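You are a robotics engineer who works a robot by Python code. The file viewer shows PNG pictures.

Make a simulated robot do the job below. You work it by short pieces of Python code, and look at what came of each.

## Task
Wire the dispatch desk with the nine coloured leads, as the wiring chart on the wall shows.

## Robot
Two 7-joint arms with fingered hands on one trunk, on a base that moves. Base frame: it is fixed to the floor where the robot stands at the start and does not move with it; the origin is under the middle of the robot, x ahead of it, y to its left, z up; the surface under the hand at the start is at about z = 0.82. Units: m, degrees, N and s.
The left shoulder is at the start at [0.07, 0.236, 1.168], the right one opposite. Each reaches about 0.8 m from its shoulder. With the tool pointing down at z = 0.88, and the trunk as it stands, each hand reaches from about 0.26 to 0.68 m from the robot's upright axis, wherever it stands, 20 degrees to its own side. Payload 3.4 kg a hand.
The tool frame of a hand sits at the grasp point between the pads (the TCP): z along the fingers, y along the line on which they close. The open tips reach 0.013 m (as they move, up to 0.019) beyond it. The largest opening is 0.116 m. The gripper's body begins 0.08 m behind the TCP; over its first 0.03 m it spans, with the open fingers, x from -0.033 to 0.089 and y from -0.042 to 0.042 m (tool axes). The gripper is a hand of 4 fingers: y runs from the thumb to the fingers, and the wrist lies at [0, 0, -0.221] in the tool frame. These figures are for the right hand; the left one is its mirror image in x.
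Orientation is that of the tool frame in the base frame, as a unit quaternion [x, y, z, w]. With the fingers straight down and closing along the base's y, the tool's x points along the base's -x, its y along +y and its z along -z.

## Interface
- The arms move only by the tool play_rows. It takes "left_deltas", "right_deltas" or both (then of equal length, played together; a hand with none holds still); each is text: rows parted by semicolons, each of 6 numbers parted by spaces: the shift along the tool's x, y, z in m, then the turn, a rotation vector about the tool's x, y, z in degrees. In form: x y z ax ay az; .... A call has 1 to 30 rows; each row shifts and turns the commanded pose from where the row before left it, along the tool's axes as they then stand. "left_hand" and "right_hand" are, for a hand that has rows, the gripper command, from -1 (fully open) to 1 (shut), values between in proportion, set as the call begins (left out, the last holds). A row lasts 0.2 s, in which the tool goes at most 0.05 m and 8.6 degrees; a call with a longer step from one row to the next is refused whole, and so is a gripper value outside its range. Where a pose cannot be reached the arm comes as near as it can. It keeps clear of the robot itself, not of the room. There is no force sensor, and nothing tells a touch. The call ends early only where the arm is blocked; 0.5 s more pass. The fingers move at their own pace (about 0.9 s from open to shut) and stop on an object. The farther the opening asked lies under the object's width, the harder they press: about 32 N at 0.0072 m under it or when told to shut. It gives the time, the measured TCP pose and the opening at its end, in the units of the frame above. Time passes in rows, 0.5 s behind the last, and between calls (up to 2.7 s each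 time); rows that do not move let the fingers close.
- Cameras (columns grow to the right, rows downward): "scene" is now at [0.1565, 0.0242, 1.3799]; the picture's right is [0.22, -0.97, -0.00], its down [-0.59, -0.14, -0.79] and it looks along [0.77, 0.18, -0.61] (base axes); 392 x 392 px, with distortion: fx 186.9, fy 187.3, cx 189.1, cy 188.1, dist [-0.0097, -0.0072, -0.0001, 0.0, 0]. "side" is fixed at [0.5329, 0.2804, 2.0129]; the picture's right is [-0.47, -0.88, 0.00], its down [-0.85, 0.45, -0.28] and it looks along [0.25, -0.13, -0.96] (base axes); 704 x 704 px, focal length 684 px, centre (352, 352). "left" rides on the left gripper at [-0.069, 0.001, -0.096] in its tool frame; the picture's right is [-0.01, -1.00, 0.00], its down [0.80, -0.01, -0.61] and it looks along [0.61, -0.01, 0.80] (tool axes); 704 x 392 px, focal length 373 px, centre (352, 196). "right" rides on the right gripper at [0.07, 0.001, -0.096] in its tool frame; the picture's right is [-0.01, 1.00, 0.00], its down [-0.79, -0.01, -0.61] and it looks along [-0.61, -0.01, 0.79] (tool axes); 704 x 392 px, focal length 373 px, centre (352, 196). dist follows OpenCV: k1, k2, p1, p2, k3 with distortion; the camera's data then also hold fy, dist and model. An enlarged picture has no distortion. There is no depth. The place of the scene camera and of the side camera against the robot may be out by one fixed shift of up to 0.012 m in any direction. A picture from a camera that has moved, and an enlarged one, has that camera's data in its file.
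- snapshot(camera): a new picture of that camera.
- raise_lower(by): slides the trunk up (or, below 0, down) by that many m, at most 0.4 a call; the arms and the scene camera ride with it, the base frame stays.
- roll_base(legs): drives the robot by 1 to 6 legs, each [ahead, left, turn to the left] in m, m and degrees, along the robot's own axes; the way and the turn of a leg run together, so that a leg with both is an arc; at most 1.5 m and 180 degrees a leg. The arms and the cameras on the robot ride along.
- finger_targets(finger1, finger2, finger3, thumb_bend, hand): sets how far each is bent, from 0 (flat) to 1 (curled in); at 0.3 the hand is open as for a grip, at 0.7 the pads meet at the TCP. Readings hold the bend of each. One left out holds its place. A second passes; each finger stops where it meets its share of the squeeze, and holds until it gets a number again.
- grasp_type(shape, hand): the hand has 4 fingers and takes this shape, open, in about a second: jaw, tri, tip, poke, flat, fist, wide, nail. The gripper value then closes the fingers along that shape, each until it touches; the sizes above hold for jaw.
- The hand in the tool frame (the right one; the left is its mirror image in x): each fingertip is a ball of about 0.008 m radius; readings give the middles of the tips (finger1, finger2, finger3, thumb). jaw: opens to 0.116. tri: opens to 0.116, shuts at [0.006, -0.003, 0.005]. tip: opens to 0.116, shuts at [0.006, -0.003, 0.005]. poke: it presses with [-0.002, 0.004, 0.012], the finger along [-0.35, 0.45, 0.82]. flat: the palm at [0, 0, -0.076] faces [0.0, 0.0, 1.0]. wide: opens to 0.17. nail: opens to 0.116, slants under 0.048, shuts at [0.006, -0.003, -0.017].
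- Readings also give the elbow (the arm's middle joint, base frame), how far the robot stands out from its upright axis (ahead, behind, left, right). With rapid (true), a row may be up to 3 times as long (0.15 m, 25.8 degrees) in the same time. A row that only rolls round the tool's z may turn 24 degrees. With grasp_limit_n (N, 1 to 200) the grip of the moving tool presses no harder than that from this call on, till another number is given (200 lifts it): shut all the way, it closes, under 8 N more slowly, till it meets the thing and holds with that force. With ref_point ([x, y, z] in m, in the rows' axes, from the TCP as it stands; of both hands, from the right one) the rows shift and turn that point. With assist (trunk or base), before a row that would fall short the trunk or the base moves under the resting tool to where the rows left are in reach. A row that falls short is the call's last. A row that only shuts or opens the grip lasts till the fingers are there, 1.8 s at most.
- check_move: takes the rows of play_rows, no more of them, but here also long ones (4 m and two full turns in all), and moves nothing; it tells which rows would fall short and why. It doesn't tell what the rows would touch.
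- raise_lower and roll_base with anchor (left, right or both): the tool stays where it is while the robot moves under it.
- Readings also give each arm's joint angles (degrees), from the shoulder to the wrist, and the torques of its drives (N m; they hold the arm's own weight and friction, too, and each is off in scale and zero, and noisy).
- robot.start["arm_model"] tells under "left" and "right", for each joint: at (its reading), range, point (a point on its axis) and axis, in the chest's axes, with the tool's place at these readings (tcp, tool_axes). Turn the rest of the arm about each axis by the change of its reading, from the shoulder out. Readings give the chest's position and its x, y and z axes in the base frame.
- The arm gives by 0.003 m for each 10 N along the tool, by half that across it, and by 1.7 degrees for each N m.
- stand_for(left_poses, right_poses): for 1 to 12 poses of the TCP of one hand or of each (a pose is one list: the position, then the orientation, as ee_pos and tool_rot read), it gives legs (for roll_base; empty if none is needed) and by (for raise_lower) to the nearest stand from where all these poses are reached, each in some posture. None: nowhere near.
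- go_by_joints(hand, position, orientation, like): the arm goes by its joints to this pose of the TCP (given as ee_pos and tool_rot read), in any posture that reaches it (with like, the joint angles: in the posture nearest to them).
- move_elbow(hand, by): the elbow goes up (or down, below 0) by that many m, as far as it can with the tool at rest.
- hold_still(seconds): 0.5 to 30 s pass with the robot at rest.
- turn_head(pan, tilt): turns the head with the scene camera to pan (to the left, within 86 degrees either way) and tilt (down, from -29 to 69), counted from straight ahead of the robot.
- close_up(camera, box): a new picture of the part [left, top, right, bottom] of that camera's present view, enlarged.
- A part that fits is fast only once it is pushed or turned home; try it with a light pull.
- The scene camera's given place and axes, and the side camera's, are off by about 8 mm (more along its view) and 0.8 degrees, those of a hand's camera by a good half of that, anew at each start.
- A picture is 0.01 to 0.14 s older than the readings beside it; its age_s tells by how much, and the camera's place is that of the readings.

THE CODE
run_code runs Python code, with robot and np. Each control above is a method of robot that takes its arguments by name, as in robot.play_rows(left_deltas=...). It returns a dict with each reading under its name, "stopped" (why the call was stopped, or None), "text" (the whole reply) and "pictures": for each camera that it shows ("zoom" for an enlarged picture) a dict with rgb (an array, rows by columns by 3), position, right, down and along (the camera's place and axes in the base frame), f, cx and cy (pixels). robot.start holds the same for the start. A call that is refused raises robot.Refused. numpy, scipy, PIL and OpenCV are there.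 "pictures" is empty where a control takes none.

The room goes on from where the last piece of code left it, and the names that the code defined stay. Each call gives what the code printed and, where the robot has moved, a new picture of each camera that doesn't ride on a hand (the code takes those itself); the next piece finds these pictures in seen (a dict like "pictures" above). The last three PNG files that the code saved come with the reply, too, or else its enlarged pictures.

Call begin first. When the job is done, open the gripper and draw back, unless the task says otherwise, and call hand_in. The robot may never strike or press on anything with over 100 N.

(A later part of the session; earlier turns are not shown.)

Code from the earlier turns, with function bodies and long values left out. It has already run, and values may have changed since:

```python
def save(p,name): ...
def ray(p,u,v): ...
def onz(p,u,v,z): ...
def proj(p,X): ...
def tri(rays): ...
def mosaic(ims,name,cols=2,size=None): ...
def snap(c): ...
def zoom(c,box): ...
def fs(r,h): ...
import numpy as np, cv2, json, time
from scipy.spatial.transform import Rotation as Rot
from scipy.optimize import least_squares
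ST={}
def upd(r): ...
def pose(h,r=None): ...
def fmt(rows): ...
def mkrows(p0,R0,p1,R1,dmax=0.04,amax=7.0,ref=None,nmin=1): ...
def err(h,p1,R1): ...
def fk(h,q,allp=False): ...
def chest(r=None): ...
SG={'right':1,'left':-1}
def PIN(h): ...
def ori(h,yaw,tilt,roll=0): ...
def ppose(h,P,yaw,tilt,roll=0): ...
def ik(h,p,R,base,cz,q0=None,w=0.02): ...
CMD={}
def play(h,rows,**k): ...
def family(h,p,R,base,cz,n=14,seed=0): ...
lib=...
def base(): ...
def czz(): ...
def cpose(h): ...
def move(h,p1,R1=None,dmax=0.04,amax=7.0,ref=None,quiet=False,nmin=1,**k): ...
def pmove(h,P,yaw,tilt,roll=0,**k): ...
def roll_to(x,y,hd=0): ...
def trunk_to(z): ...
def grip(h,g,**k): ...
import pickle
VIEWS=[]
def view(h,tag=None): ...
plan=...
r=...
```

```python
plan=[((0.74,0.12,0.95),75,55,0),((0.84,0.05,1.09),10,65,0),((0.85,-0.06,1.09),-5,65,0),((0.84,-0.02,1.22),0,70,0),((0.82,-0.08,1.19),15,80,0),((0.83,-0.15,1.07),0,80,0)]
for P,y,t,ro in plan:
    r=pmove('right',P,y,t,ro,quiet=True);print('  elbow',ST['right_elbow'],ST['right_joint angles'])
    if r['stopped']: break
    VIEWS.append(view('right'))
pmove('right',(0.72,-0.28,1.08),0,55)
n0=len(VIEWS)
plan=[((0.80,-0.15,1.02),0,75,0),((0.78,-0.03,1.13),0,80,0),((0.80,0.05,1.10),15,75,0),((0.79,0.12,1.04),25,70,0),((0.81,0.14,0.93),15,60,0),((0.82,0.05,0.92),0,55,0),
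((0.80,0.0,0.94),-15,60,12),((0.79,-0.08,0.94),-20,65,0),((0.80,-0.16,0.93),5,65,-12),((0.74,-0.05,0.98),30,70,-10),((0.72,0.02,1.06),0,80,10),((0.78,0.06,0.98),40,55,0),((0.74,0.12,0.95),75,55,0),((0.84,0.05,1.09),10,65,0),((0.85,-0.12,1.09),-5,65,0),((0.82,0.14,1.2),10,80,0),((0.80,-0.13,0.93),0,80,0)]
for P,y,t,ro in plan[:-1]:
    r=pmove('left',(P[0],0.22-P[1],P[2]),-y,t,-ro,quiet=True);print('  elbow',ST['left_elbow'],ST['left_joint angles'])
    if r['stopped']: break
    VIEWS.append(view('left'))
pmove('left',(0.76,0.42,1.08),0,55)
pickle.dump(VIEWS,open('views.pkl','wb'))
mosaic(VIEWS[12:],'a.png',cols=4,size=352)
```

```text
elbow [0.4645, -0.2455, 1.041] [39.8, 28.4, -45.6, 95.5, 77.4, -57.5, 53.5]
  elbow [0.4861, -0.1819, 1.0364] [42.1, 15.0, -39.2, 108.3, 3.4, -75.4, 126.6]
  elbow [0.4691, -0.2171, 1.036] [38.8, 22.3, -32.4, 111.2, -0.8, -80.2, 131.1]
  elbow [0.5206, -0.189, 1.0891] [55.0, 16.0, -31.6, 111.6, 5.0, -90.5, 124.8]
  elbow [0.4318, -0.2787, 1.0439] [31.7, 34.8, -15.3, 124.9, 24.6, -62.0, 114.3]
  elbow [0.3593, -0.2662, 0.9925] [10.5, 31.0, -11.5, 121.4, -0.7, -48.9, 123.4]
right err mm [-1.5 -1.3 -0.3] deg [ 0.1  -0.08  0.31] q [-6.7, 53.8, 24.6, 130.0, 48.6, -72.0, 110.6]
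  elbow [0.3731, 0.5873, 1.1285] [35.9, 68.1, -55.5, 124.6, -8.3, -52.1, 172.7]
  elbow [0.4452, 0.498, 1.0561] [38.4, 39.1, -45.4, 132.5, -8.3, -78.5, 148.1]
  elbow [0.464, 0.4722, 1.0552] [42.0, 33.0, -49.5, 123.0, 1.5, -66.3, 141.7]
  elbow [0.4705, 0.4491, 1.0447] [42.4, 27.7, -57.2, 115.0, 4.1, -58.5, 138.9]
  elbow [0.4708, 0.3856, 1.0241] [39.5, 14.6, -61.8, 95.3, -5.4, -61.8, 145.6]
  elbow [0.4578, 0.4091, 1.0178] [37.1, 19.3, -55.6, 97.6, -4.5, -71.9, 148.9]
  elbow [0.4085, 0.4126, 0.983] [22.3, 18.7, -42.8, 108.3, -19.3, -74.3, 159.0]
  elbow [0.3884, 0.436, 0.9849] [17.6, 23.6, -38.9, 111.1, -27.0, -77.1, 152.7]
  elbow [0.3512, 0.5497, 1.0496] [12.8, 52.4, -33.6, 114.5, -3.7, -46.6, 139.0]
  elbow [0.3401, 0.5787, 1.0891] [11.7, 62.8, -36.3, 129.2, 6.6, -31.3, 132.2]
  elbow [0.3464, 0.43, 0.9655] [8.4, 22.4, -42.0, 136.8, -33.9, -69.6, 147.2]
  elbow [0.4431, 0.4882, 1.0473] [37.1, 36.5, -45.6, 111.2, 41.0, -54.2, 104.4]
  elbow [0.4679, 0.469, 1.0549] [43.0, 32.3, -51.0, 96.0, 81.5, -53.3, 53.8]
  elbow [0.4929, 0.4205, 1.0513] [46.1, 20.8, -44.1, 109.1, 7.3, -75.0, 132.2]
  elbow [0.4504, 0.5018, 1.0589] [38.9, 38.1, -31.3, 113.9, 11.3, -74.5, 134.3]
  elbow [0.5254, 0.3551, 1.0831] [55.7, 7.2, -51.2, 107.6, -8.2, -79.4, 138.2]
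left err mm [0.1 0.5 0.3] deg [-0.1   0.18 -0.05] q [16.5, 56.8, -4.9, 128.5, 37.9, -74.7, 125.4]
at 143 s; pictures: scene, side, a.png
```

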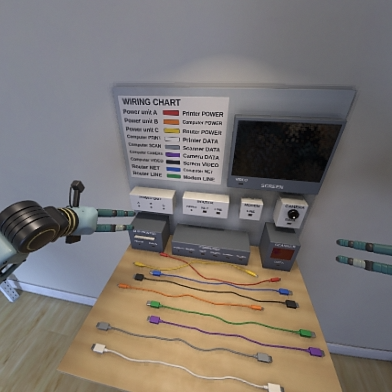

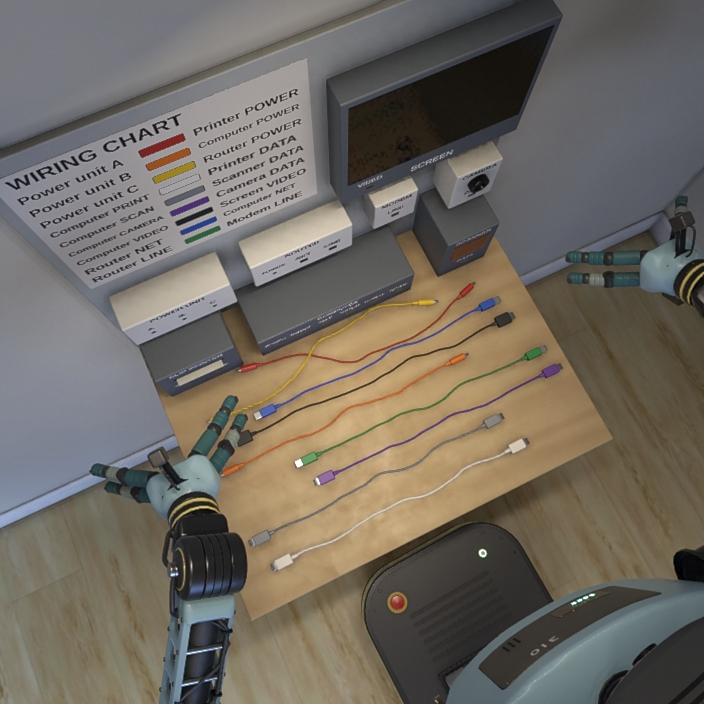

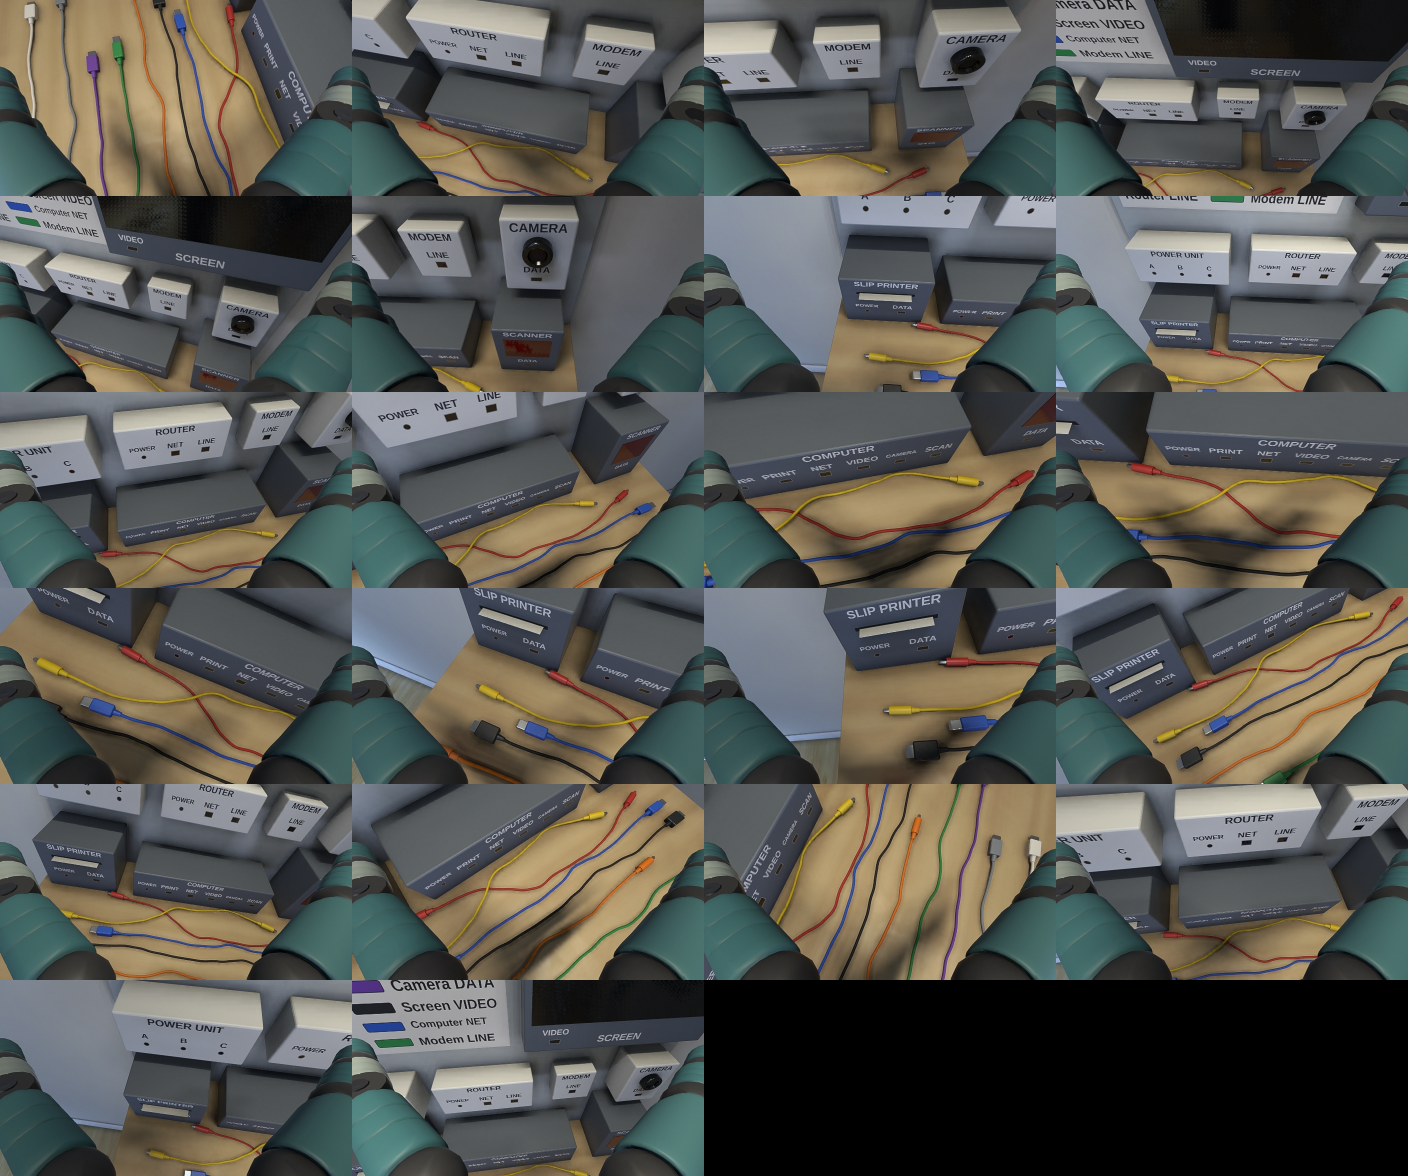

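```python
lib=r'''
def camR(p):
    M=np.array([p['right'],p['down'],p['along']]).T;U,_,V=np.linalg.svd(M);return U@V
HE={'right':np.zeros(7),'left':np.zeros(7)}
def cam(p,he=None):
    """true camera: centre, rotation (cols right,down,along), f"""
    he=HE[p['hand']] if he is None else he
    R=camR(p);c=np.array(p['position'])+R@he[:3];R=R@Rot.from_rotvec(he[3:6]).as_matrix()
    if 'dc' in p: c=c+p['dc']
    if 'dr' in p: R=Rot.from_rotvec(p['dr']).as_matrix()@R
    return c,R,p['f']*(1+he[6])
def prj(p,X,C=None):
    c,R,f=C or cam(p);d=(np.asarray(X,float)-c)@R
    return np.stack([p['cx']-0.5+f*d[...,0]/d[...,2],p['cy']-0.5+f*d[...,1]/d[...,2]],-1)
def rayc(p,u,v,C=None):
    c,R,f=C or cam(p);d=R@np.array([(u+0.5-p['cx'])/f,(v+0.5-p['cy'])/f,1]);return c,d/np.linalg.norm(d)
def onpl(p,u,v,X0,n):
    o,d=rayc(p,u,v);n=np.array(n,float);return o+d*((np.array(X0)-o)@n)/(d@n)
'''
open('lib5.py','w').write(lib); exec(lib)
mask=np.full((392,704),255,np.uint8)
cv2.fillPoly(mask,[np.array([[0,120],[45,125],[85,190],[100,260],[185,370],[190,392],[0,392]]),np.array([[704,118],[645,125],[610,190],[600,245],[505,355],[500,392],[704,392]])],0)
sift=cv2.SIFT_create(contrastThreshold=0.02)
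F=[]
for p in VIEWS:
    g=cv2.cvtColor(p['rgb'],cv2.COLOR_RGB2GRAY)
    k,d=sift.detectAndCompute(g,mask);F.append((np.array([x.pt for x in k])-0.25,d))
print([len(f[0]) for f in F])
bf=cv2.BFMatcher();M=[]
for i in range(len(VIEWS)):
    for j in range(i+1,len(VIEWS)):
        for m,n in bf.knnMatch(F[i][1],F[j][1],k=2):
            if m.distance<0.72*n.distance:
                r1=rayc(VIEWS[i],*F[i][0][m.queryIdx]);r2=rayc(VIEWS[j],*F[j][0][m.trainIdx])
                if r1[1]@r2[1]>0.995: continue
                X,e=tri([r1,r2])
                if max(e)<0.006 and 0.5<X[0]<1.06 and 0.79<X[2]<1.4 and -0.3<X[1]<0.52: M.append((i,j,*F[i][0][m.queryIdx],*F[j][0][m.trainIdx]))
M=np.array(M);print(len(M))
def resid(x,M=M):
    he={'right':np.r_[x[:6],0],'left':np.r_[x[6:12],0]}
    Cs=[cam(p,he[p['hand']]) for p in VIEWS]
    c=np.array([C[0] for C in Cs]);R=np.array([C[1] for C in Cs])
    i=M[:,0].astype(int);j=M[:,1].astype(int)
    d1=np.einsum('nab,nb->na',R[i],np.c_[(M[:,2]+.5-352)/373,(M[:,3]+.5-196)/373,np.ones(len(M))])
    d2=np.einsum('nab,nb->na',R[j],np.c_[(M[:,4]+.5-352)/373,(M[:,5]+.5-196)/373,np.ones(len(M))])
    n=np.cross(d1,d2);n/=np.linalg.norm(n,axis=1)[:,None]
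    return np.sum(n*(c[i]-c[j]),1)*1000
s=least_squares(resid,np.zeros(12),loss='cauchy',f_scale=0.5,x_scale=0.003)
print(s.x[:3]*1000,np.degrees(s.x[3:6]),s.x[6:9]*1000,np.degrees(s.x[9:]),np.median(np.abs(resid(np.zeros(12)))),np.median(np.abs(s.fun)))
HE['right'][:6]=s.x[:6];HE['left'][:6]=s.x[6:]
for n,i in zip('abc',[1,19,10]): save(VIEWS[i],n+'.png')
```

```text
[331, 559, 480, 464, 439, 306, 343, 310, 367, 538, 539, 435, 355, 475, 382, 708, 843, 369, 230, 420, 373, 404, 323, 357, 341, 364, 346, 460, 519, 364, 266, 437, 294, 713]
6361
[ 2.8273 -1.5627 -1.8639] [-0.3223  0.1917 -0.1747] [-1.9841  2.5651 -3.2461] [ 0.1529  0.2178 -0.362 ] 1.7591335654455198 0.9207565834896403
at 143 s; pictures: a.png, b.png, c.png
```

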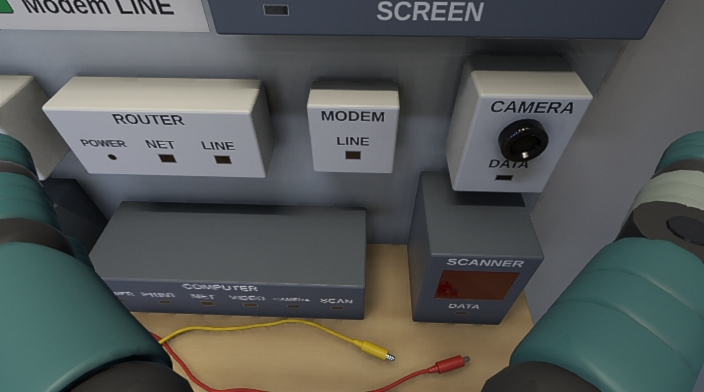

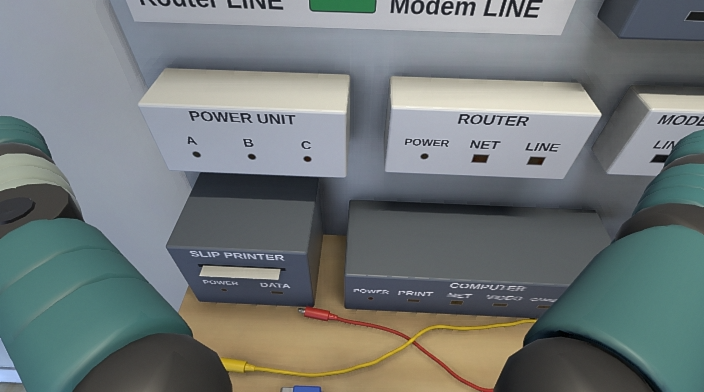

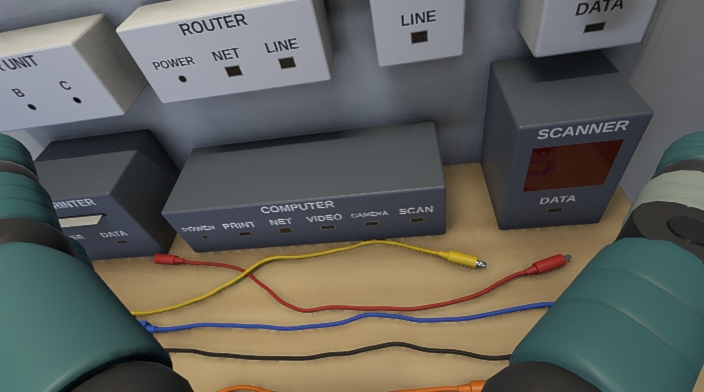

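```python
nV=len(VIEWS)
c0=np.array([p['position'] for p in VIEWS]);R0=np.array([camR(p) for p in VIEWS]);isL=np.array([p['hand']=='left' for p in VIEWS]).astype(int)
def cams(x):
    he=x[:12].reshape(2,6)[isL];d=x[12:12+6*nV].reshape(nV,6)
    c=c0+np.einsum('nab,nb->na',R0,he[:,:3])+d[:,:3]
    R=Rot.from_rotvec(d[:,3:]).as_matrix()@R0@Rot.from_rotvec(he[:,3:]).as_matrix()
    return c,R,d
def resid2(x,M=M):
    c,R,d=cams(x);f=373*(1+x[-1])
    i=M[:,0].astype(int);j=M[:,1].astype(int)
    d1=np.einsum('nab,nb->na',R[i],np.c_[(M[:,2]+.5-352)/f,(M[:,3]+.5-196)/f,np.ones(len(M))])
    d2=np.einsum('nab,nb->na',R[j],np.c_[(M[:,4]+.5-352)/f,(M[:,5]+.5-196)/f,np.ones(len(M))])
    n=np.cross(d1,d2);n/=np.linalg.norm(n,axis=1)[:,None]
    e=np.sum(n*(c[i]-c[j]),1)*1000/0.3
    e=np.sign(e)*np.sqrt(np.log1p(e*e))
    return np.r_[e,(d[:,:3]/0.001).ravel(),(d[:,3:]/np.radians(0.15)).ravel()]
t=time.time()
s2=least_squares(resid2,np.r_[s.x,np.zeros(6*nV+1)],x_scale=0.001,max_nfev=30)
x=s2.x;print(time.time()-t,x[:3]*1000,np.degrees(x[3:6]),x[6:9]*1000,np.degrees(x[9:12]),x[-1],np.median(np.abs(s2.fun[:len(M)]))*0.3)
d=x[12:-1].reshape(nV,6)
for k in range(nV): print(k,VIEWS[k]['hand'],(d[k,:3]*1000).round(1),np.degrees(d[k,3:]).round(2),VIEWS[k]['position'],int(((M[:,0]==k)|(M[:,1]==k)).sum()))
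```

```text
10.974743604660034 [ 1.0091  0.9627 -5.0803] [-0.0535  0.1887 -0.2339] [-0.7941  3.2091 -5.3282] [ 0.0819  0.2076 -0.3432] 0.0038596655321051655 0.29232426638266135
0 right [-0.1  0.5 -0.1] [ 0.11 -0.11 -0.01] [ 0.7252 -0.1203  1.1334] 262
1 right [-0.2 -1.5  0.4] [ 0.    0.12 -0.03] [ 0.6964 -0.0275  1.2321] 552
2 right [-0.4  0.1 -0.8] [ 0.02 -0.1  -0.05] [0.7284 0.0311 1.2102] 614
3 right [-0.1  0.2 -1.1] [-0.06 -0.18 -0.04] [0.7321 0.0945 1.1574] 664
4 right [-1.5 -1.6  0.9] [-0.19 -0.29 -0.07] [0.7695 0.1294 1.0567] 530
5 right [ 0.1 -0.4  1.5] [0.01 0.16 0.06] [0.7887 0.0492 1.0497] 268
6 right [ 0.2 -1.4  0.9] [0.02 0.28 0.11] [ 0.7519 -0.0136  1.0637] 413
7 right [-0.2 -0.3  0.1] [-0.   -0.05 -0.05] [ 0.7384 -0.0603  1.0603] 282
8 right [0.2 0.1 0.8] [ 0.06 -0.05  0.1 ] [ 0.7553 -0.1159  1.0524] 199
9 right [0.6 3.2 0.8] [ 0.05 -0.19 -0.03] [ 0.6747 -0.0664  1.0953] 528
10 right [ 1.1 -0.6 -0.5] [0.12 0.11 0.03] [0.6372 0.0035 1.1622] 621
11 right [-1.3  0.9 -0.6] [-0.07 -0.22 -0.08] [0.7593 0.0408 1.1096] 454
12 right [-0.1 -0.   0.5] [0.11 0.09 0.04] [0.7347 0.09   1.0808] 357
13 right [-0.7  0.2 -2.2] [ 0.05 -0.09  0.  ] [0.7882 0.0413 1.2138] 350
14 right [ 0.1  0.5 -0.7] [0.02 0.27 0.15] [ 0.7966 -0.0541  1.2129] 247
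15 right [ 0.  -1.3 -0.4] [ 0.03  0.15 -0.02] [ 0.7762 -0.0186  1.3345] 246
16 right [ 0.9 -0.1 -0.3] [-0.02  0.22 -0.  ] [ 0.7397 -0.0997  1.2924] 352
17 right [-0.5  0.9  0.8] [ 0.18 -0.13  0.17] [ 0.7458 -0.1491  1.1715] 180
18 left [ 0.9 -1.4 -0.6] [-0.13 -0.16 -0.03] [0.7249 0.3673 1.1308] 133
19 left [-0.5 -0.4 -1.9] [-0.01 -0.15  0.06] [0.6955 0.2472 1.2359] 415
20 left [-0.5  1.  -0.9] [ 0.   -0.12 -0.07] [0.7281 0.1866 1.211 ] 428
21 left [ 0.2  0.6 -0. ] [-0.08 -0.01 -0.04] [0.7316 0.1264 1.1547] 522
22 left [0.7 2.2 1.8] [0.07 0.29 0.07] [0.7677 0.0877 1.056 ] 421
23 left [ 0.3  1.1 -0.3] [-0.02  0.3   0.04] [0.788  0.1679 1.0507] 391
24 left [-0.2 -0.4  2.1] [0.14 0.26 0.09] [0.7519 0.2333 1.0608] 348
25 left [ 0.8 -0.8  0.7] [ 0.04 -0.03  0.04] [0.7407 0.2818 1.062 ] 256
26 left [ 0.2 -0.6  1.4] [-0.08  0.05 -0.12] [0.7465 0.3568 1.0485] 169
27 left [ 0.9 -1.5 -0.3] [-0.07 -0.1  -0.09] [0.6744 0.2847 1.0963] 448
28 left [ 2.  -0.2  0.3] [-0.03  0.04  0.13] [0.6342 0.217  1.1625] 603
29 left [-0.6  0.7 -0.6] [-0.14 -0.11 -0.08] [0.7561 0.178  1.1097] 480
30 left [-0.1 -0.3  0.5] [-0.03 -0.19  0.05] [0.7324 0.1287 1.0786] 339
31 left [-0.7 -0.1 -0.8] [0.05 0.17 0.03] [0.7888 0.1785 1.2112] 317
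32 left [-0.3 -0.4 -0.7] [-0.07 -0.13 -0.35] [0.7953 0.3327 1.2136] 112
33 left [-1.   0.8 -0.6] [-0.    0.    0.14] [0.7379 0.0917 1.3009] 221
at 143 s; pictures: none, as the robot has not moved
```

```python
HE['right'][:6]=x[:6];HE['left'][:6]=x[6:12];HE['right'][6]=HE['left'][6]=x[-1]
for k,p in enumerate(VIEWS): p['dc']=d[k,:3].copy();p['dr']=d[k,3:].copy()
obs={1:dict(scr=(275,10),rP=(112,157),rN=(167,158),rL=(222,159),mL=(353,155),cam=(503,177),cN=(207,303),cV=(250,304),cC=(293,306),cS=(336,308),sc=(461,313)),
19:dict(pA=(196,154),pB=(252,157),pC=(307,159),rP=(424,156),rN=(480,159),rL=(536,161),prP=(224,289),prD=(277,291),cP=(371,298),cPr=(413,300),cN=(456,302),cV=(499,305)),
10:dict(pB=(32,106),pC=(77,100),rP=(182,78),rN=(234,71),rL=(287,63),mL=(419,37),cam=(594,27),prD=(122,242),cP=(205,237),cPr=(244,234),cN=(285,231),cV=(327,227),cC=(371,224),cS=(416,220),sc=(555,211)),
33:dict(scr=(404,123)),32:dict(pA=(286,122)),26:dict(prP=(347,135))}
SK={}
for k in ['pA','pB','pC','rP','rN','rL','mL','cam','scr','prP','prD','cP','cPr','cN','cV','cC','cS','sc']:
    X,e=tri([rayc(VIEWS[i],*o[k]) for i,o in obs.items() if k in o]);SK[k]=X;print(k,X,(np.array(e)*1000).round(1))
```

```text
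pA [0.9586 0.3929 1.0009] [0.3 0.3]
pB [0.9379 0.333  1.0166] [0.3 0.3]
pC [0.9361 0.2847 1.016 ] [0. 0.]
rP [0.9413 0.181  1.0164] [0.3 0.1 0.3]
rN [0.9391 0.1315 1.0159] [0.4 0.3 0.3]
rL [0.9368 0.0826 1.0161] [0.6 0.2 0.4]
mL [ 0.9422 -0.0314  1.0155] [0.1 0.1]
cam [ 0.9168 -0.1584  1.0118] [0.2 0.2]
scr [0.9445 0.0186 1.1382] [0.1 0.1]
prP [0.8972 0.3863 0.8545] [0.8 0.8]
prD [0.8924 0.3265 0.8586] [1.1 1.1]
cP [0.8864 0.2224 0.8566] [0.6 0.6]
cPr [0.8848 0.1761 0.8557] [0.6 0.6]
cN [0.8829 0.1289 0.855 ] [0.2 0.8 0.7]
cV [0.8809 0.0818 0.8548] [0.3 0.3 0.1]
cC [0.8792 0.0347 0.8534] [0.1 0.1]
cS [ 0.8749 -0.0124  0.8568] [0. 0.]
sc [ 0.8708 -0.1475  0.8509] [0.3 0.3]
at 143 s; pictures: none, as the robot has not moved
```

```python
lib=r'''
YAW=-2.3
def axes():
    a=np.radians(YAW);return np.array([np.cos(a),np.sin(a),0]),np.array([-np.sin(a),np.cos(a),0]),np.array([0,0,1.])
def rect(p,X0,e1,e2,w,h,res,C=None,img=None,ret=False):
    """patch centred on X0; e1 right, e2 down"""
    nx=int(round(w/res));ny=int(round(h/res))
    a=(np.arange(nx)-(nx-1)/2)*res;b=(np.arange(ny)-(ny-1)/2)*res
    G=np.asarray(X0)+a[None,:,None]*e1+b[:,None,None]*e2
    uv=prj(p,G,C).astype(np.float32)
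    o=cv2.remap(p['rgb'] if img is None else img,uv[...,0],uv[...,1],cv2.INTER_CUBIC if img is None else cv2.INTER_NEAREST,borderValue=0)
    return (o,uv) if ret else o
def frect(p,X,w,h,res,**k):
    n,l,z=axes();return rect(p,X,-l,-z,w,h,res,**k)
'''
open('lib6.py','w').write(lib); exec(lib)
SK['pA']=SK['pB']+np.array([0.002,0.049,0])
def good(p,X,w=0.03,h=0.02):
    c,R,f=cam(p);d=X-c
    if d@R[:,2]<0.03: return 0
    m=frect(p,X,w,h,0.002,img=mask)
    if m.min()==0: return 0
    D=np.linalg.norm(d);return (d@axes()[0]/D)/(d@R[:,2])
rows=[]
for k,X in SK.items():
    sc=np.array([good(p,X) for p in VIEWS]);o=np.argsort(-sc)[:5]
    ims=[frect(VIEWS[i],X,0.034,0.034,0.00025) if sc[i]>0 else np.zeros((136,136,3),np.uint8) for i in o]
    for im,i in zip(ims,o):
        cv2.drawMarker(im,(68,68),(255,0,0),cv2.MARKER_CROSS,6,1);cv2.putText(im,f'{k} {i}',(2,130),0,0.4,(0,255,0),1)
    rows.append(np.hstack(ims))
mosaic(rows,'a.png',cols=2)
```

```text
at 143 s; pictures: a.png
```

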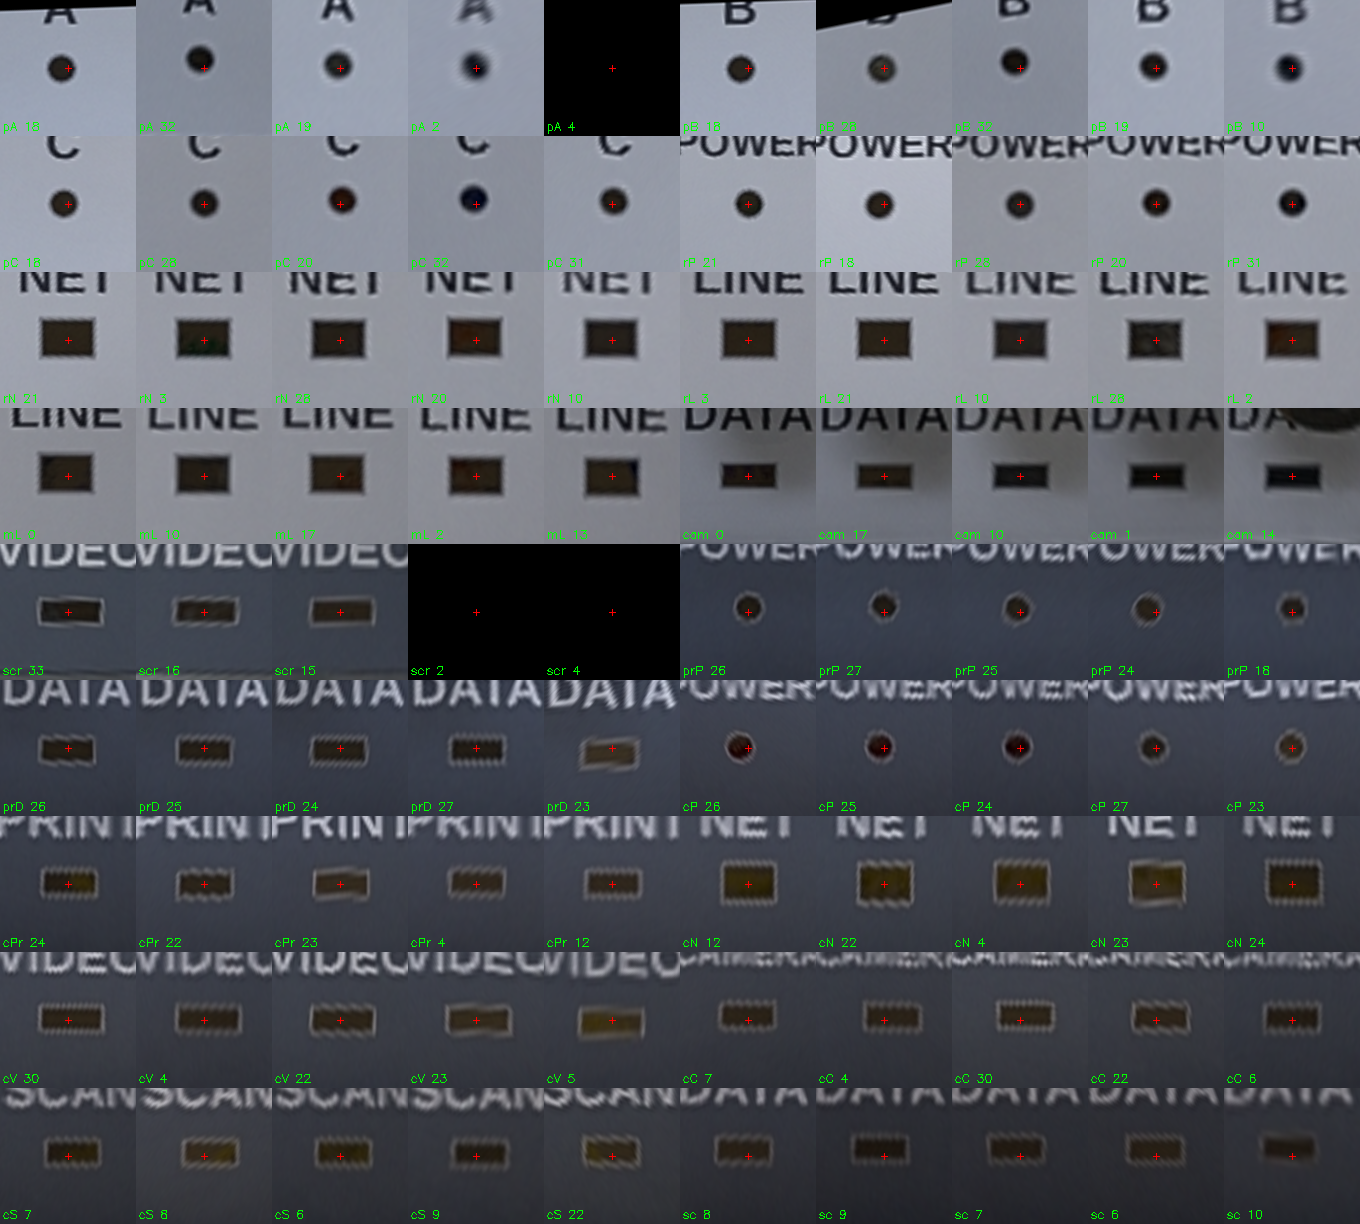

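```python
lib=r'''
TYP=dict(pA='bar',pB='bar',pC='bar',rP='bar',prP='bar',cP='bar',rN='rj',rL='rj',mL='rj',cN='rj',scr='hd',cV='hd',cam='usb',prD='usb',cPr='usb',cC='usb',cS='usb',sc='usb')
LIGHT={'pA','pB','pC','rP','rN','rL','mL','cam'}
SZ=dict(bar=(6.3,6.3),rj=(12.6,8.9),usb=(12.8,5.4),hd=(14.8,5.3))
def templ(k,res,blur):
    w,h=SZ[TYP[k]];nx=int((w+6)/1000/res)//2*2+1;ny=int((h+6)/1000/res)//2*2+1
    a=(np.arange(nx)-(nx-1)/2)*res*1000;b=(np.arange(ny)-(ny-1)/2)*res*1000;A,B=np.meshgrid(a,b)
    D=np.hypot(A,B)-w/2 if TYP[k]=='bar' else np.maximum(np.abs(A)-w/2,np.abs(B)-h/2)
    s=lambda t:np.clip(t/(res*1000)+0.5,0,1)
    T=(0.2+0.5*s(D)+0.3*s(D-0.6)) if k in LIGHT else (0.45+0.5*s(D)-0.42*s(D-0.6))
    return cv2.GaussianBlur(T.astype(np.float32),(0,0),blur/res,borderType=cv2.BORDER_REPLICATE)
def subpk(C):
    j,i=np.unravel_index(np.argmax(C),C.shape)
    if not(0<i<C.shape[1]-1 and 0<j<C.shape[0]-1): return None
    f=lambda a,b,c:0.5*(a-c)/(a-2*b+c)
    return i+f(*C[j,i-1:i+2])-(C.shape[1]-1)/2,j+f(*C[j-1:j+2,i])-(C.shape[0]-1)/2,C[j,i]
def detect(p,k,X=None,srch=0.003,res=0.0001):
    X=SK[k] if X is None else X
    c,R,f=cam(p);px=np.linalg.norm(X-c)/f
    T=templ(k,res,max(0.00012,0.6*px));m=int(srch/res)
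    im=frect(p,X,(T.shape[1]+2*m)*res,(T.shape[0]+2*m)*res,res)
    g=im.astype(np.float32)@np.array([0.2,0.4,0.4],np.float32)
    r=subpk(cv2.matchTemplate(g,T,cv2.TM_CCOEFF_NORMED))
    if r is None: return None
    n,l,z=axes();Y=X-l*r[0]*res-z*r[1]*res
    return prj(p,Y),r[2],Y
'''
open('lib7.py','w').write(lib); exec(lib)
names=list(SK)
def collect():
    O=[]
    for i,p in enumerate(VIEWS):
        for j,k in enumerate(names):
            X=SK[k];c=cam(p)[0];dd=(X-c)/np.linalg.norm(X-c)
            if good(p,X,0.02,0.012)>0 and dd@axes()[0]>0.3:
                r=detect(p,k)
                if r and r[1]>0.6: O.append((i,j,*r[0],r[1]))
    return np.array(O)
def resid3(y):
    c,R,d=cams(y[:12+6*nV]);f=373*(1+y[12+6*nV]);X=y[13+6*nV:].reshape(-1,3)
    i=O[:,0].astype(int);j=O[:,1].astype(int)
    D=np.einsum('na,nab->nb',X[j]-c[i],R[i])
    e=(np.c_[351.5+f*D[:,0]/D[:,2],195.5+f*D[:,1]/D[:,2]]-O[:,2:4]).ravel()/0.2
    e=np.sign(e)*2*np.sqrt(np.log1p(e*e/4))
    r=resid2(y[:13+6*nV],Msub);r[:len(Msub)]*=0.6
    return np.r_[e,r,y[12+6*nV]/0.001]
Msub=M[::2]
y=np.r_[x,np.array([SK[k] for k in names]).ravel()]
for it in range(2):
    O=collect()
    s3=least_squares(resid3,y,x_scale=0.001,max_nfev=25);y=s3.x
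    HE['right'][:6]=y[:6];HE['left'][:6]=y[6:12];HE['right'][6]=HE['left'][6]=y[12+6*nV]
    d=y[12:12+6*nV].reshape(nV,6)
    for k,p in enumerate(VIEWS): p['dc']=d[k,:3].copy();p['dr']=d[k,3:].copy()
    for k,X in zip(names,y[13+6*nV:].reshape(-1,3)): SK[k]=X.copy()
    print(len(O),np.median(np.abs(s3.fun[:2*len(O)]))*0.2,y[:3]*1000,np.degrees(y[3:6]),y[6:9]*1000,np.degrees(y[9:12]),y[12+6*nV],d[:,:3].std(0)*1000,np.degrees(d[:,3:].std(0)))
n,l,z=axes()
for j,k in enumerate(names): print(k,SK[k],round(SK[k]@n,4),round(SK[k]@l,4),int((O[:,1]==j).sum()))
```

```text
236 0.02478301875225158 [ 2.2823 -0.498  -2.2221] [-0.1721  0.2094 -0.2598] [-2.0808  3.0745 -3.3088] [ 0.1299  0.1599 -0.4203] 7.788737765964171e-06 [0.5024 0.6272 0.5291] [0.0443 0.0513 0.0367]
237 0.025394336166471517 [ 2.2923 -0.4864 -2.1966] [-0.1726  0.2098 -0.2596] [-2.056   3.0947 -3.2941] [ 0.1314  0.1588 -0.421 ] -2.624612919731913e-06 [0.5029 0.627  0.5326] [0.0447 0.0516 0.037 ]
pA [0.9448 0.3867 1.0134] 0.9285 0.4243 4
pB [0.9425 0.3369 1.0134] 0.9282 0.3745 6
pC [0.9403 0.2871 1.0134] 0.928 0.3246 9
rP [0.9455 0.1821 1.0135] 0.9375 0.2199 15
rN [0.9433 0.1323 1.0134] 0.9372 0.1701 13
rL [0.9411 0.0825 1.0134] 0.937 0.1202 14
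mL [ 0.946  -0.0325  1.0134] 0.9465 0.0055 13
cam [ 0.9203 -0.1612  1.0095] 0.926 -0.1241 9
scr [0.9482 0.0173 1.137 ] 0.9467 0.0554 4
prP [0.8971 0.3887 0.855 ] 0.8807 0.4244 8
prD [0.8943 0.329  0.855 ] 0.8804 0.3646 12
cP [0.8897 0.2245 0.8519] 0.88 0.26 16
cPr [0.8875 0.1767 0.852 ] 0.8797 0.2122 22
cN [0.8854 0.1289 0.8519] 0.8795 0.1643 21
cV [0.8833 0.0811 0.8518] 0.8793 0.1165 21
cC [0.8812 0.0333 0.8518] 0.8792 0.0686 21
cS [ 0.8791 -0.0145  0.8519] 0.8789 0.0208 19
sc [ 0.8732 -0.149   0.8497] 0.8785 -0.1138 10
at 143 s; pictures: none, as the robot has not moved
```

```python
def resid4(y):
    X=dict(zip(names,y[13+6*nV:].reshape(-1,3)))
    return np.r_[resid3(y),(np.linalg.norm(X['cP']-X['cS'])-0.24)/2e-5,(np.linalg.norm(X['pA']-X['pC'])-0.1)/2e-5,y[12+6*nV]/1e-5]
s3=least_squares(resid4,y,x_scale=0.001,max_nfev=25);y=s3.x
HE['right'][:6]=y[:6];HE['left'][:6]=y[6:12];HE['right'][6]=HE['left'][6]=0
d=y[12:12+6*nV].reshape(nV,6)
for k,p in enumerate(VIEWS): p['dc']=d[k,:3].copy();p['dr']=d[k,3:].copy()
for k,X in zip(names,y[13+6*nV:].reshape(-1,3)): SK[k]=X.copy()
YAW=float(np.degrees(np.arctan2(-(SK['cP']-SK['cS'])[0],(SK['cP']-SK['cS'])[1])));print(YAW,HE,d[:,:3].std(0))
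n,l,z=axes()
for j,k in enumerate(names): print(k,SK[k],round(SK[k]@n,4),round(SK[k]@l,4))
# nominal mount from readings
MT={}
for h in HE:
    V=[p for p in VIEWS if p['hand']==h]
    t=np.array([p['pose'][1].T@(p['position']-p['pose'][0]) for p in V]);Rm=Rot.from_matrix([p['pose'][1].T@camR(p) for p in V])
    print(h,t.mean(0),t.std(0),np.degrees((Rm*Rm.mean().inv()).as_rotvec().std(0)))
    MT[h]=(np.median(t,0),Rm.mean().as_matrix())
pickle.dump((SK,HE,MT,YAW),open('cal.pkl','wb'))
lib=r'''
def localize(p,keys=None,sig=0.002,thr=0.72,verbose=False,srch=0.004,init=None,occl=None):
    p['dc']=np.zeros(3) if init is None else np.array(init,float);p['dr']=np.zeros(3)
    dc0=p['dc'].copy();H,W=p['rgb'].shape[:2];obs=[]
    for it in range(2):
        obs=[]
        for k in (keys or SK):
            X=SK[k];c,R,f=cam(p);dd=(X-c)/np.linalg.norm(X-c)
            if dd@R[:,2]<0.3 or dd@axes()[0]<0.25: continue
            uv=prj(p,X);m=0.009*f/np.linalg.norm(X-c)
            if not(m<uv[0]<W-m and m*0.6<uv[1]<H-m*0.6): continue
            r=detect(p,k,srch=srch if it==0 else 0.001)
            if r and r[1]>thr: obs.append((k,r[0],r[1]))
        if not obs: p['obs']=[];return 0
        s0=p['f']/373*0.06
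        def f(x):
            p['dc']=x[:3];p['dr']=x[3:]
            e=np.concatenate([prj(p,SK[k])-uv for k,uv,_ in obs])/s0
            return np.r_[np.sign(e)*2*np.sqrt(np.log1p(e*e/4)),(x[:3]-dc0)/sig,x[3:]/np.radians(0.1)]
        x0=np.r_[p['dc'],p['dr']]
        if it==0:
            def f0(x):
                p['dc']=x;return np.r_[np.concatenate([prj(p,SK[k])-uv for k,uv,_ in obs])/(p['f']/373),(x-dc0)/sig*0.3]
            x0[:3]=least_squares(f0,x0[:3],x_scale=0.001,loss='soft_l1').x
        s=least_squares(f,x0,x_scale=0.001);f(s.x)
    p['obs']=[(k,round(float(q),2),round(float(np.linalg.norm(prj(p,SK[k])-uv)),2)) for k,uv,q in obs]
    if verbose: print('loc dc',(p['dc']*1000).round(2),'dr',np.degrees(p['dr']).round(2),p['obs'])
    return len(obs)
def zat(p,X,w=117.4):
    """enlarged picture round X with the pose of view p"""
    H,W=p['rgb'].shape[:2];uv=prj(p,X);h=w*H/W
    l=float(np.clip(uv[0]-w/2,0,W-w));t=float(np.clip(uv[1]-h/2,0,H-h))
    z=zoom(p['hand'],[l,t,l+w,t+h])
    for k in ('hand','dc','dr','pose','position','right','down','along'):
        if k in p: z[k]=p[k]
    return z
def toolof(p):
    """true tool pose from a localised picture"""
    R=camR(p);t,Rm=MT[p['hand']];Rt=R@Rm.T;c=cam(p)[0]
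    tt=t+Rm@HE[p['hand']][:3]
    if 'dr' in p: Rt=Rot.from_rotvec(p['dr']).as_matrix()@Rt
    return c-Rt@tt,Rt
'''
open('lib8.py','w').write(lib); exec(lib)
pmove('left',(0.72,0.50,1.08),0,55)
pmove('right',(0.78,-0.1,0.98),0,55)
pmove('right',(0.775,-0.11,0.90),0,60)
A=view('right');localize(A,verbose=True)
save(A,'a.png')
```

```text
-2.5573745104861416 {'right': array([ 0.0026, -0.0008, -0.002 , -0.0032,  0.0038, -0.0045,  0.    ]), 'left': array([-0.0024,  0.0028, -0.0031,  0.0021,  0.0028, -0.0074,  0.    ])} [0.0005 0.0006 0.0005]
pA [0.9458 0.3876 1.0129] 0.9275 0.4294
pB [0.9435 0.3376 1.0129] 0.9275 0.3794
pC [0.9413 0.2877 1.0129] 0.9275 0.3294
rP [0.9465 0.1823 1.013 ] 0.9375 0.2244
rN [0.9443 0.1324 1.013 ] 0.9374 0.1744
rL [0.942  0.0825 1.013 ] 0.9374 0.1244
mL [ 0.9469 -0.0328  1.0129] 0.9475 0.0094
cam [ 0.9212 -0.1619  1.009 ] 0.9275 -0.1206
scr [0.9492 0.0171 1.1369] 0.9474 0.0595
prP [0.8979 0.3896 0.854 ] 0.8796 0.4292
prD [0.8951 0.3297 0.854 ] 0.8795 0.3693
cP [0.8906 0.2249 0.8509] 0.8796 0.2644
cPr [0.8884 0.1769 0.851 ] 0.8796 0.2164
cN [0.8862 0.129  0.8509] 0.8796 0.1684
cV [0.8841 0.081  0.8509] 0.8796 0.1204
cC [0.882  0.0331 0.8509] 0.8797 0.0724
cS [ 0.8798 -0.0149  0.8509] 0.8796 0.0244
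sc [ 0.8739 -0.1497  0.8488] 0.8798 -0.1106
right [ 0.069  -0.0002 -0.0955] [0.0009 0.001  0.0008] [0.0784 0.0788 0.0711]
left [-0.0695 -0.0002 -0.0956] [0.0011 0.0008 0.0011] [0.1131 0.0896 0.0639]
left err mm [ 0.1 -1.   1.8] deg [-0.1   0.18 -0.05] q [-11.1, 56.1, 27.6, 129.7, 50.4, -68.8, 110.8]
right err mm [-1.1  0.5 -1.4] deg [ 0.05 -0.08  0.15] q [18.1, 34.7, -25.9, 121.9, 8.6, -73.9, 129.3]
right err mm [ 0.2 -0.4 -2.3] deg [-0.17 -0.25  0.3 ] q [5.7, 36.2, -27.4, 116.6, -4.9, -55.0, 137.2]
loc dc [-0.   -0.52  0.03] dr [ 0.03 -0.    0.01] [('cV', 0.85, 0.04), ('cC', 0.84, 0.16), ('cS', 0.81, 0.05), ('sc', 0.8, 0.0)]
at 147 s; pictures: scene, side, a.png
```

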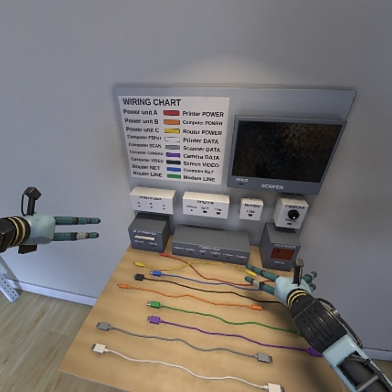

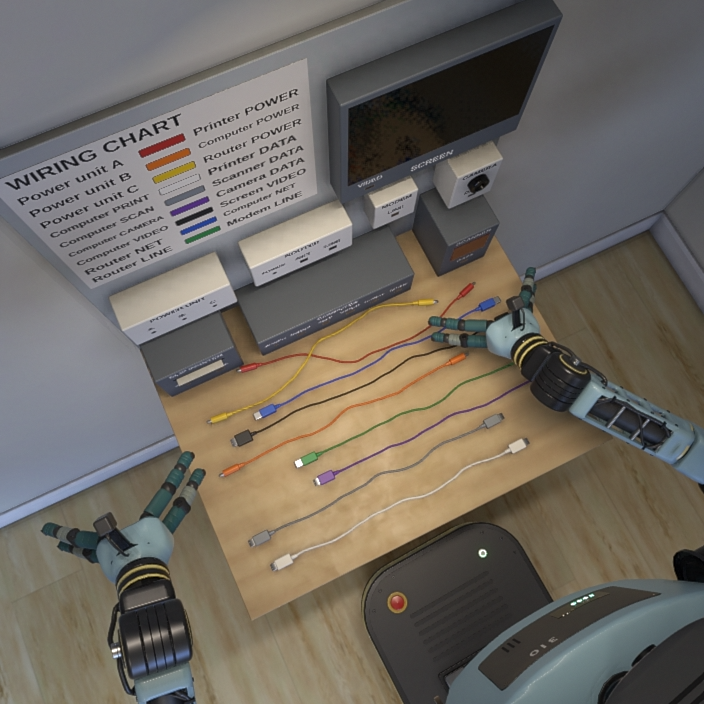

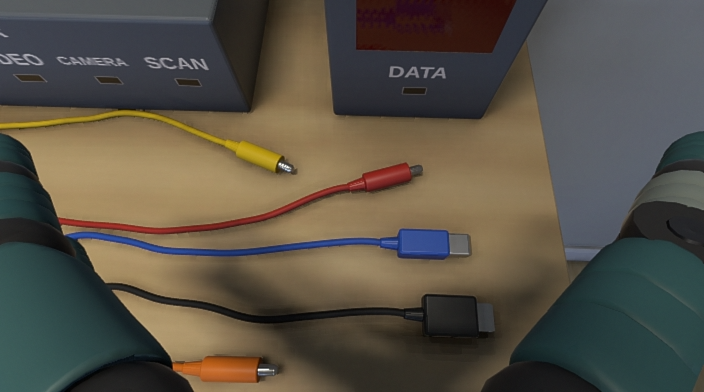

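```python
TZ=0.819
PL={'yellowR':onpl(A,262,158,[0,0,0.825],[0,0,1]),'redR':onpl(A,392,177,[0,0,0.825],[0,0,1]),'blueR':onpl(A,430,244,[0,0,0.825],[0,0,1]),'blackR':onpl(A,453,316,[0,0,0.825],[0,0,1])}
print(PL)
ZA={k:zat(A,X) for k,X in PL.items()}
print({k:v for k,v in ZA['redR'].items() if k!='rgb'})
pmove('right',(0.72,-0.20,0.90),20,85)
B=view('right');localize(B,verbose=True)
ZB={k:zat(B,X) for k,X in PL.items()}
mosaic(list(ZA.values()),'a.png');mosaic(list(ZB.values()),'b.png');save(B,'c.png')
print(ST['right_elbow'])
```

```text
{'yellowR': array([ 0.8421, -0.0565,  0.825 ]), 'redR': array([ 0.8284, -0.1368,  0.825 ]), 'blueR': array([ 0.7864, -0.1563,  0.825 ]), 'blackR': array([ 0.7474, -0.165 ,  0.825 ])}
{'position': array([ 0.7322, -0.1091,  1.0289]), 'right': array([-0.0099, -0.9999, -0.0086]), 'down': array([-0.9244,  0.0123, -0.3812]), 'along': array([ 0.3813,  0.0041, -0.9244]), 'f': 2235.9, 'cx': 112.2, 'cy': 309.9, 'age_s': 0.024, 'hand': 'right', 'dc': array([-0.    , -0.0005,  0.    ]), 'dr': array([ 0.0006, -0.    ,  0.0001]), 'pose': (array([ 0.7801, -0.1094,  0.9212]), array([[ 0.5038, -0.0062,  0.8638],
       [-0.0042, -1.    , -0.0047],
       [ 0.8638, -0.0013, -0.5038]]))}
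right err mm [-1.4 -0.1 -1.6] deg [ 0.15 -0.24  0.11] q [-27.7, 41.3, 2.4, 108.4, -16.2, 11.4, 142.9]
loc dc [-0.27 -0.26  0.02] dr [-0.04  0.   -0.01] [('cN', 0.84, 0.04), ('cV', 0.75, 0.06), ('cC', 0.8, 0.02), ('cS', 0.84, 0.03), ('sc', 0.8, 0.01)]
[0.2149, -0.3079, 1.027]
at 150 s; pictures: scene, side, a.png, b.png, c.png
```

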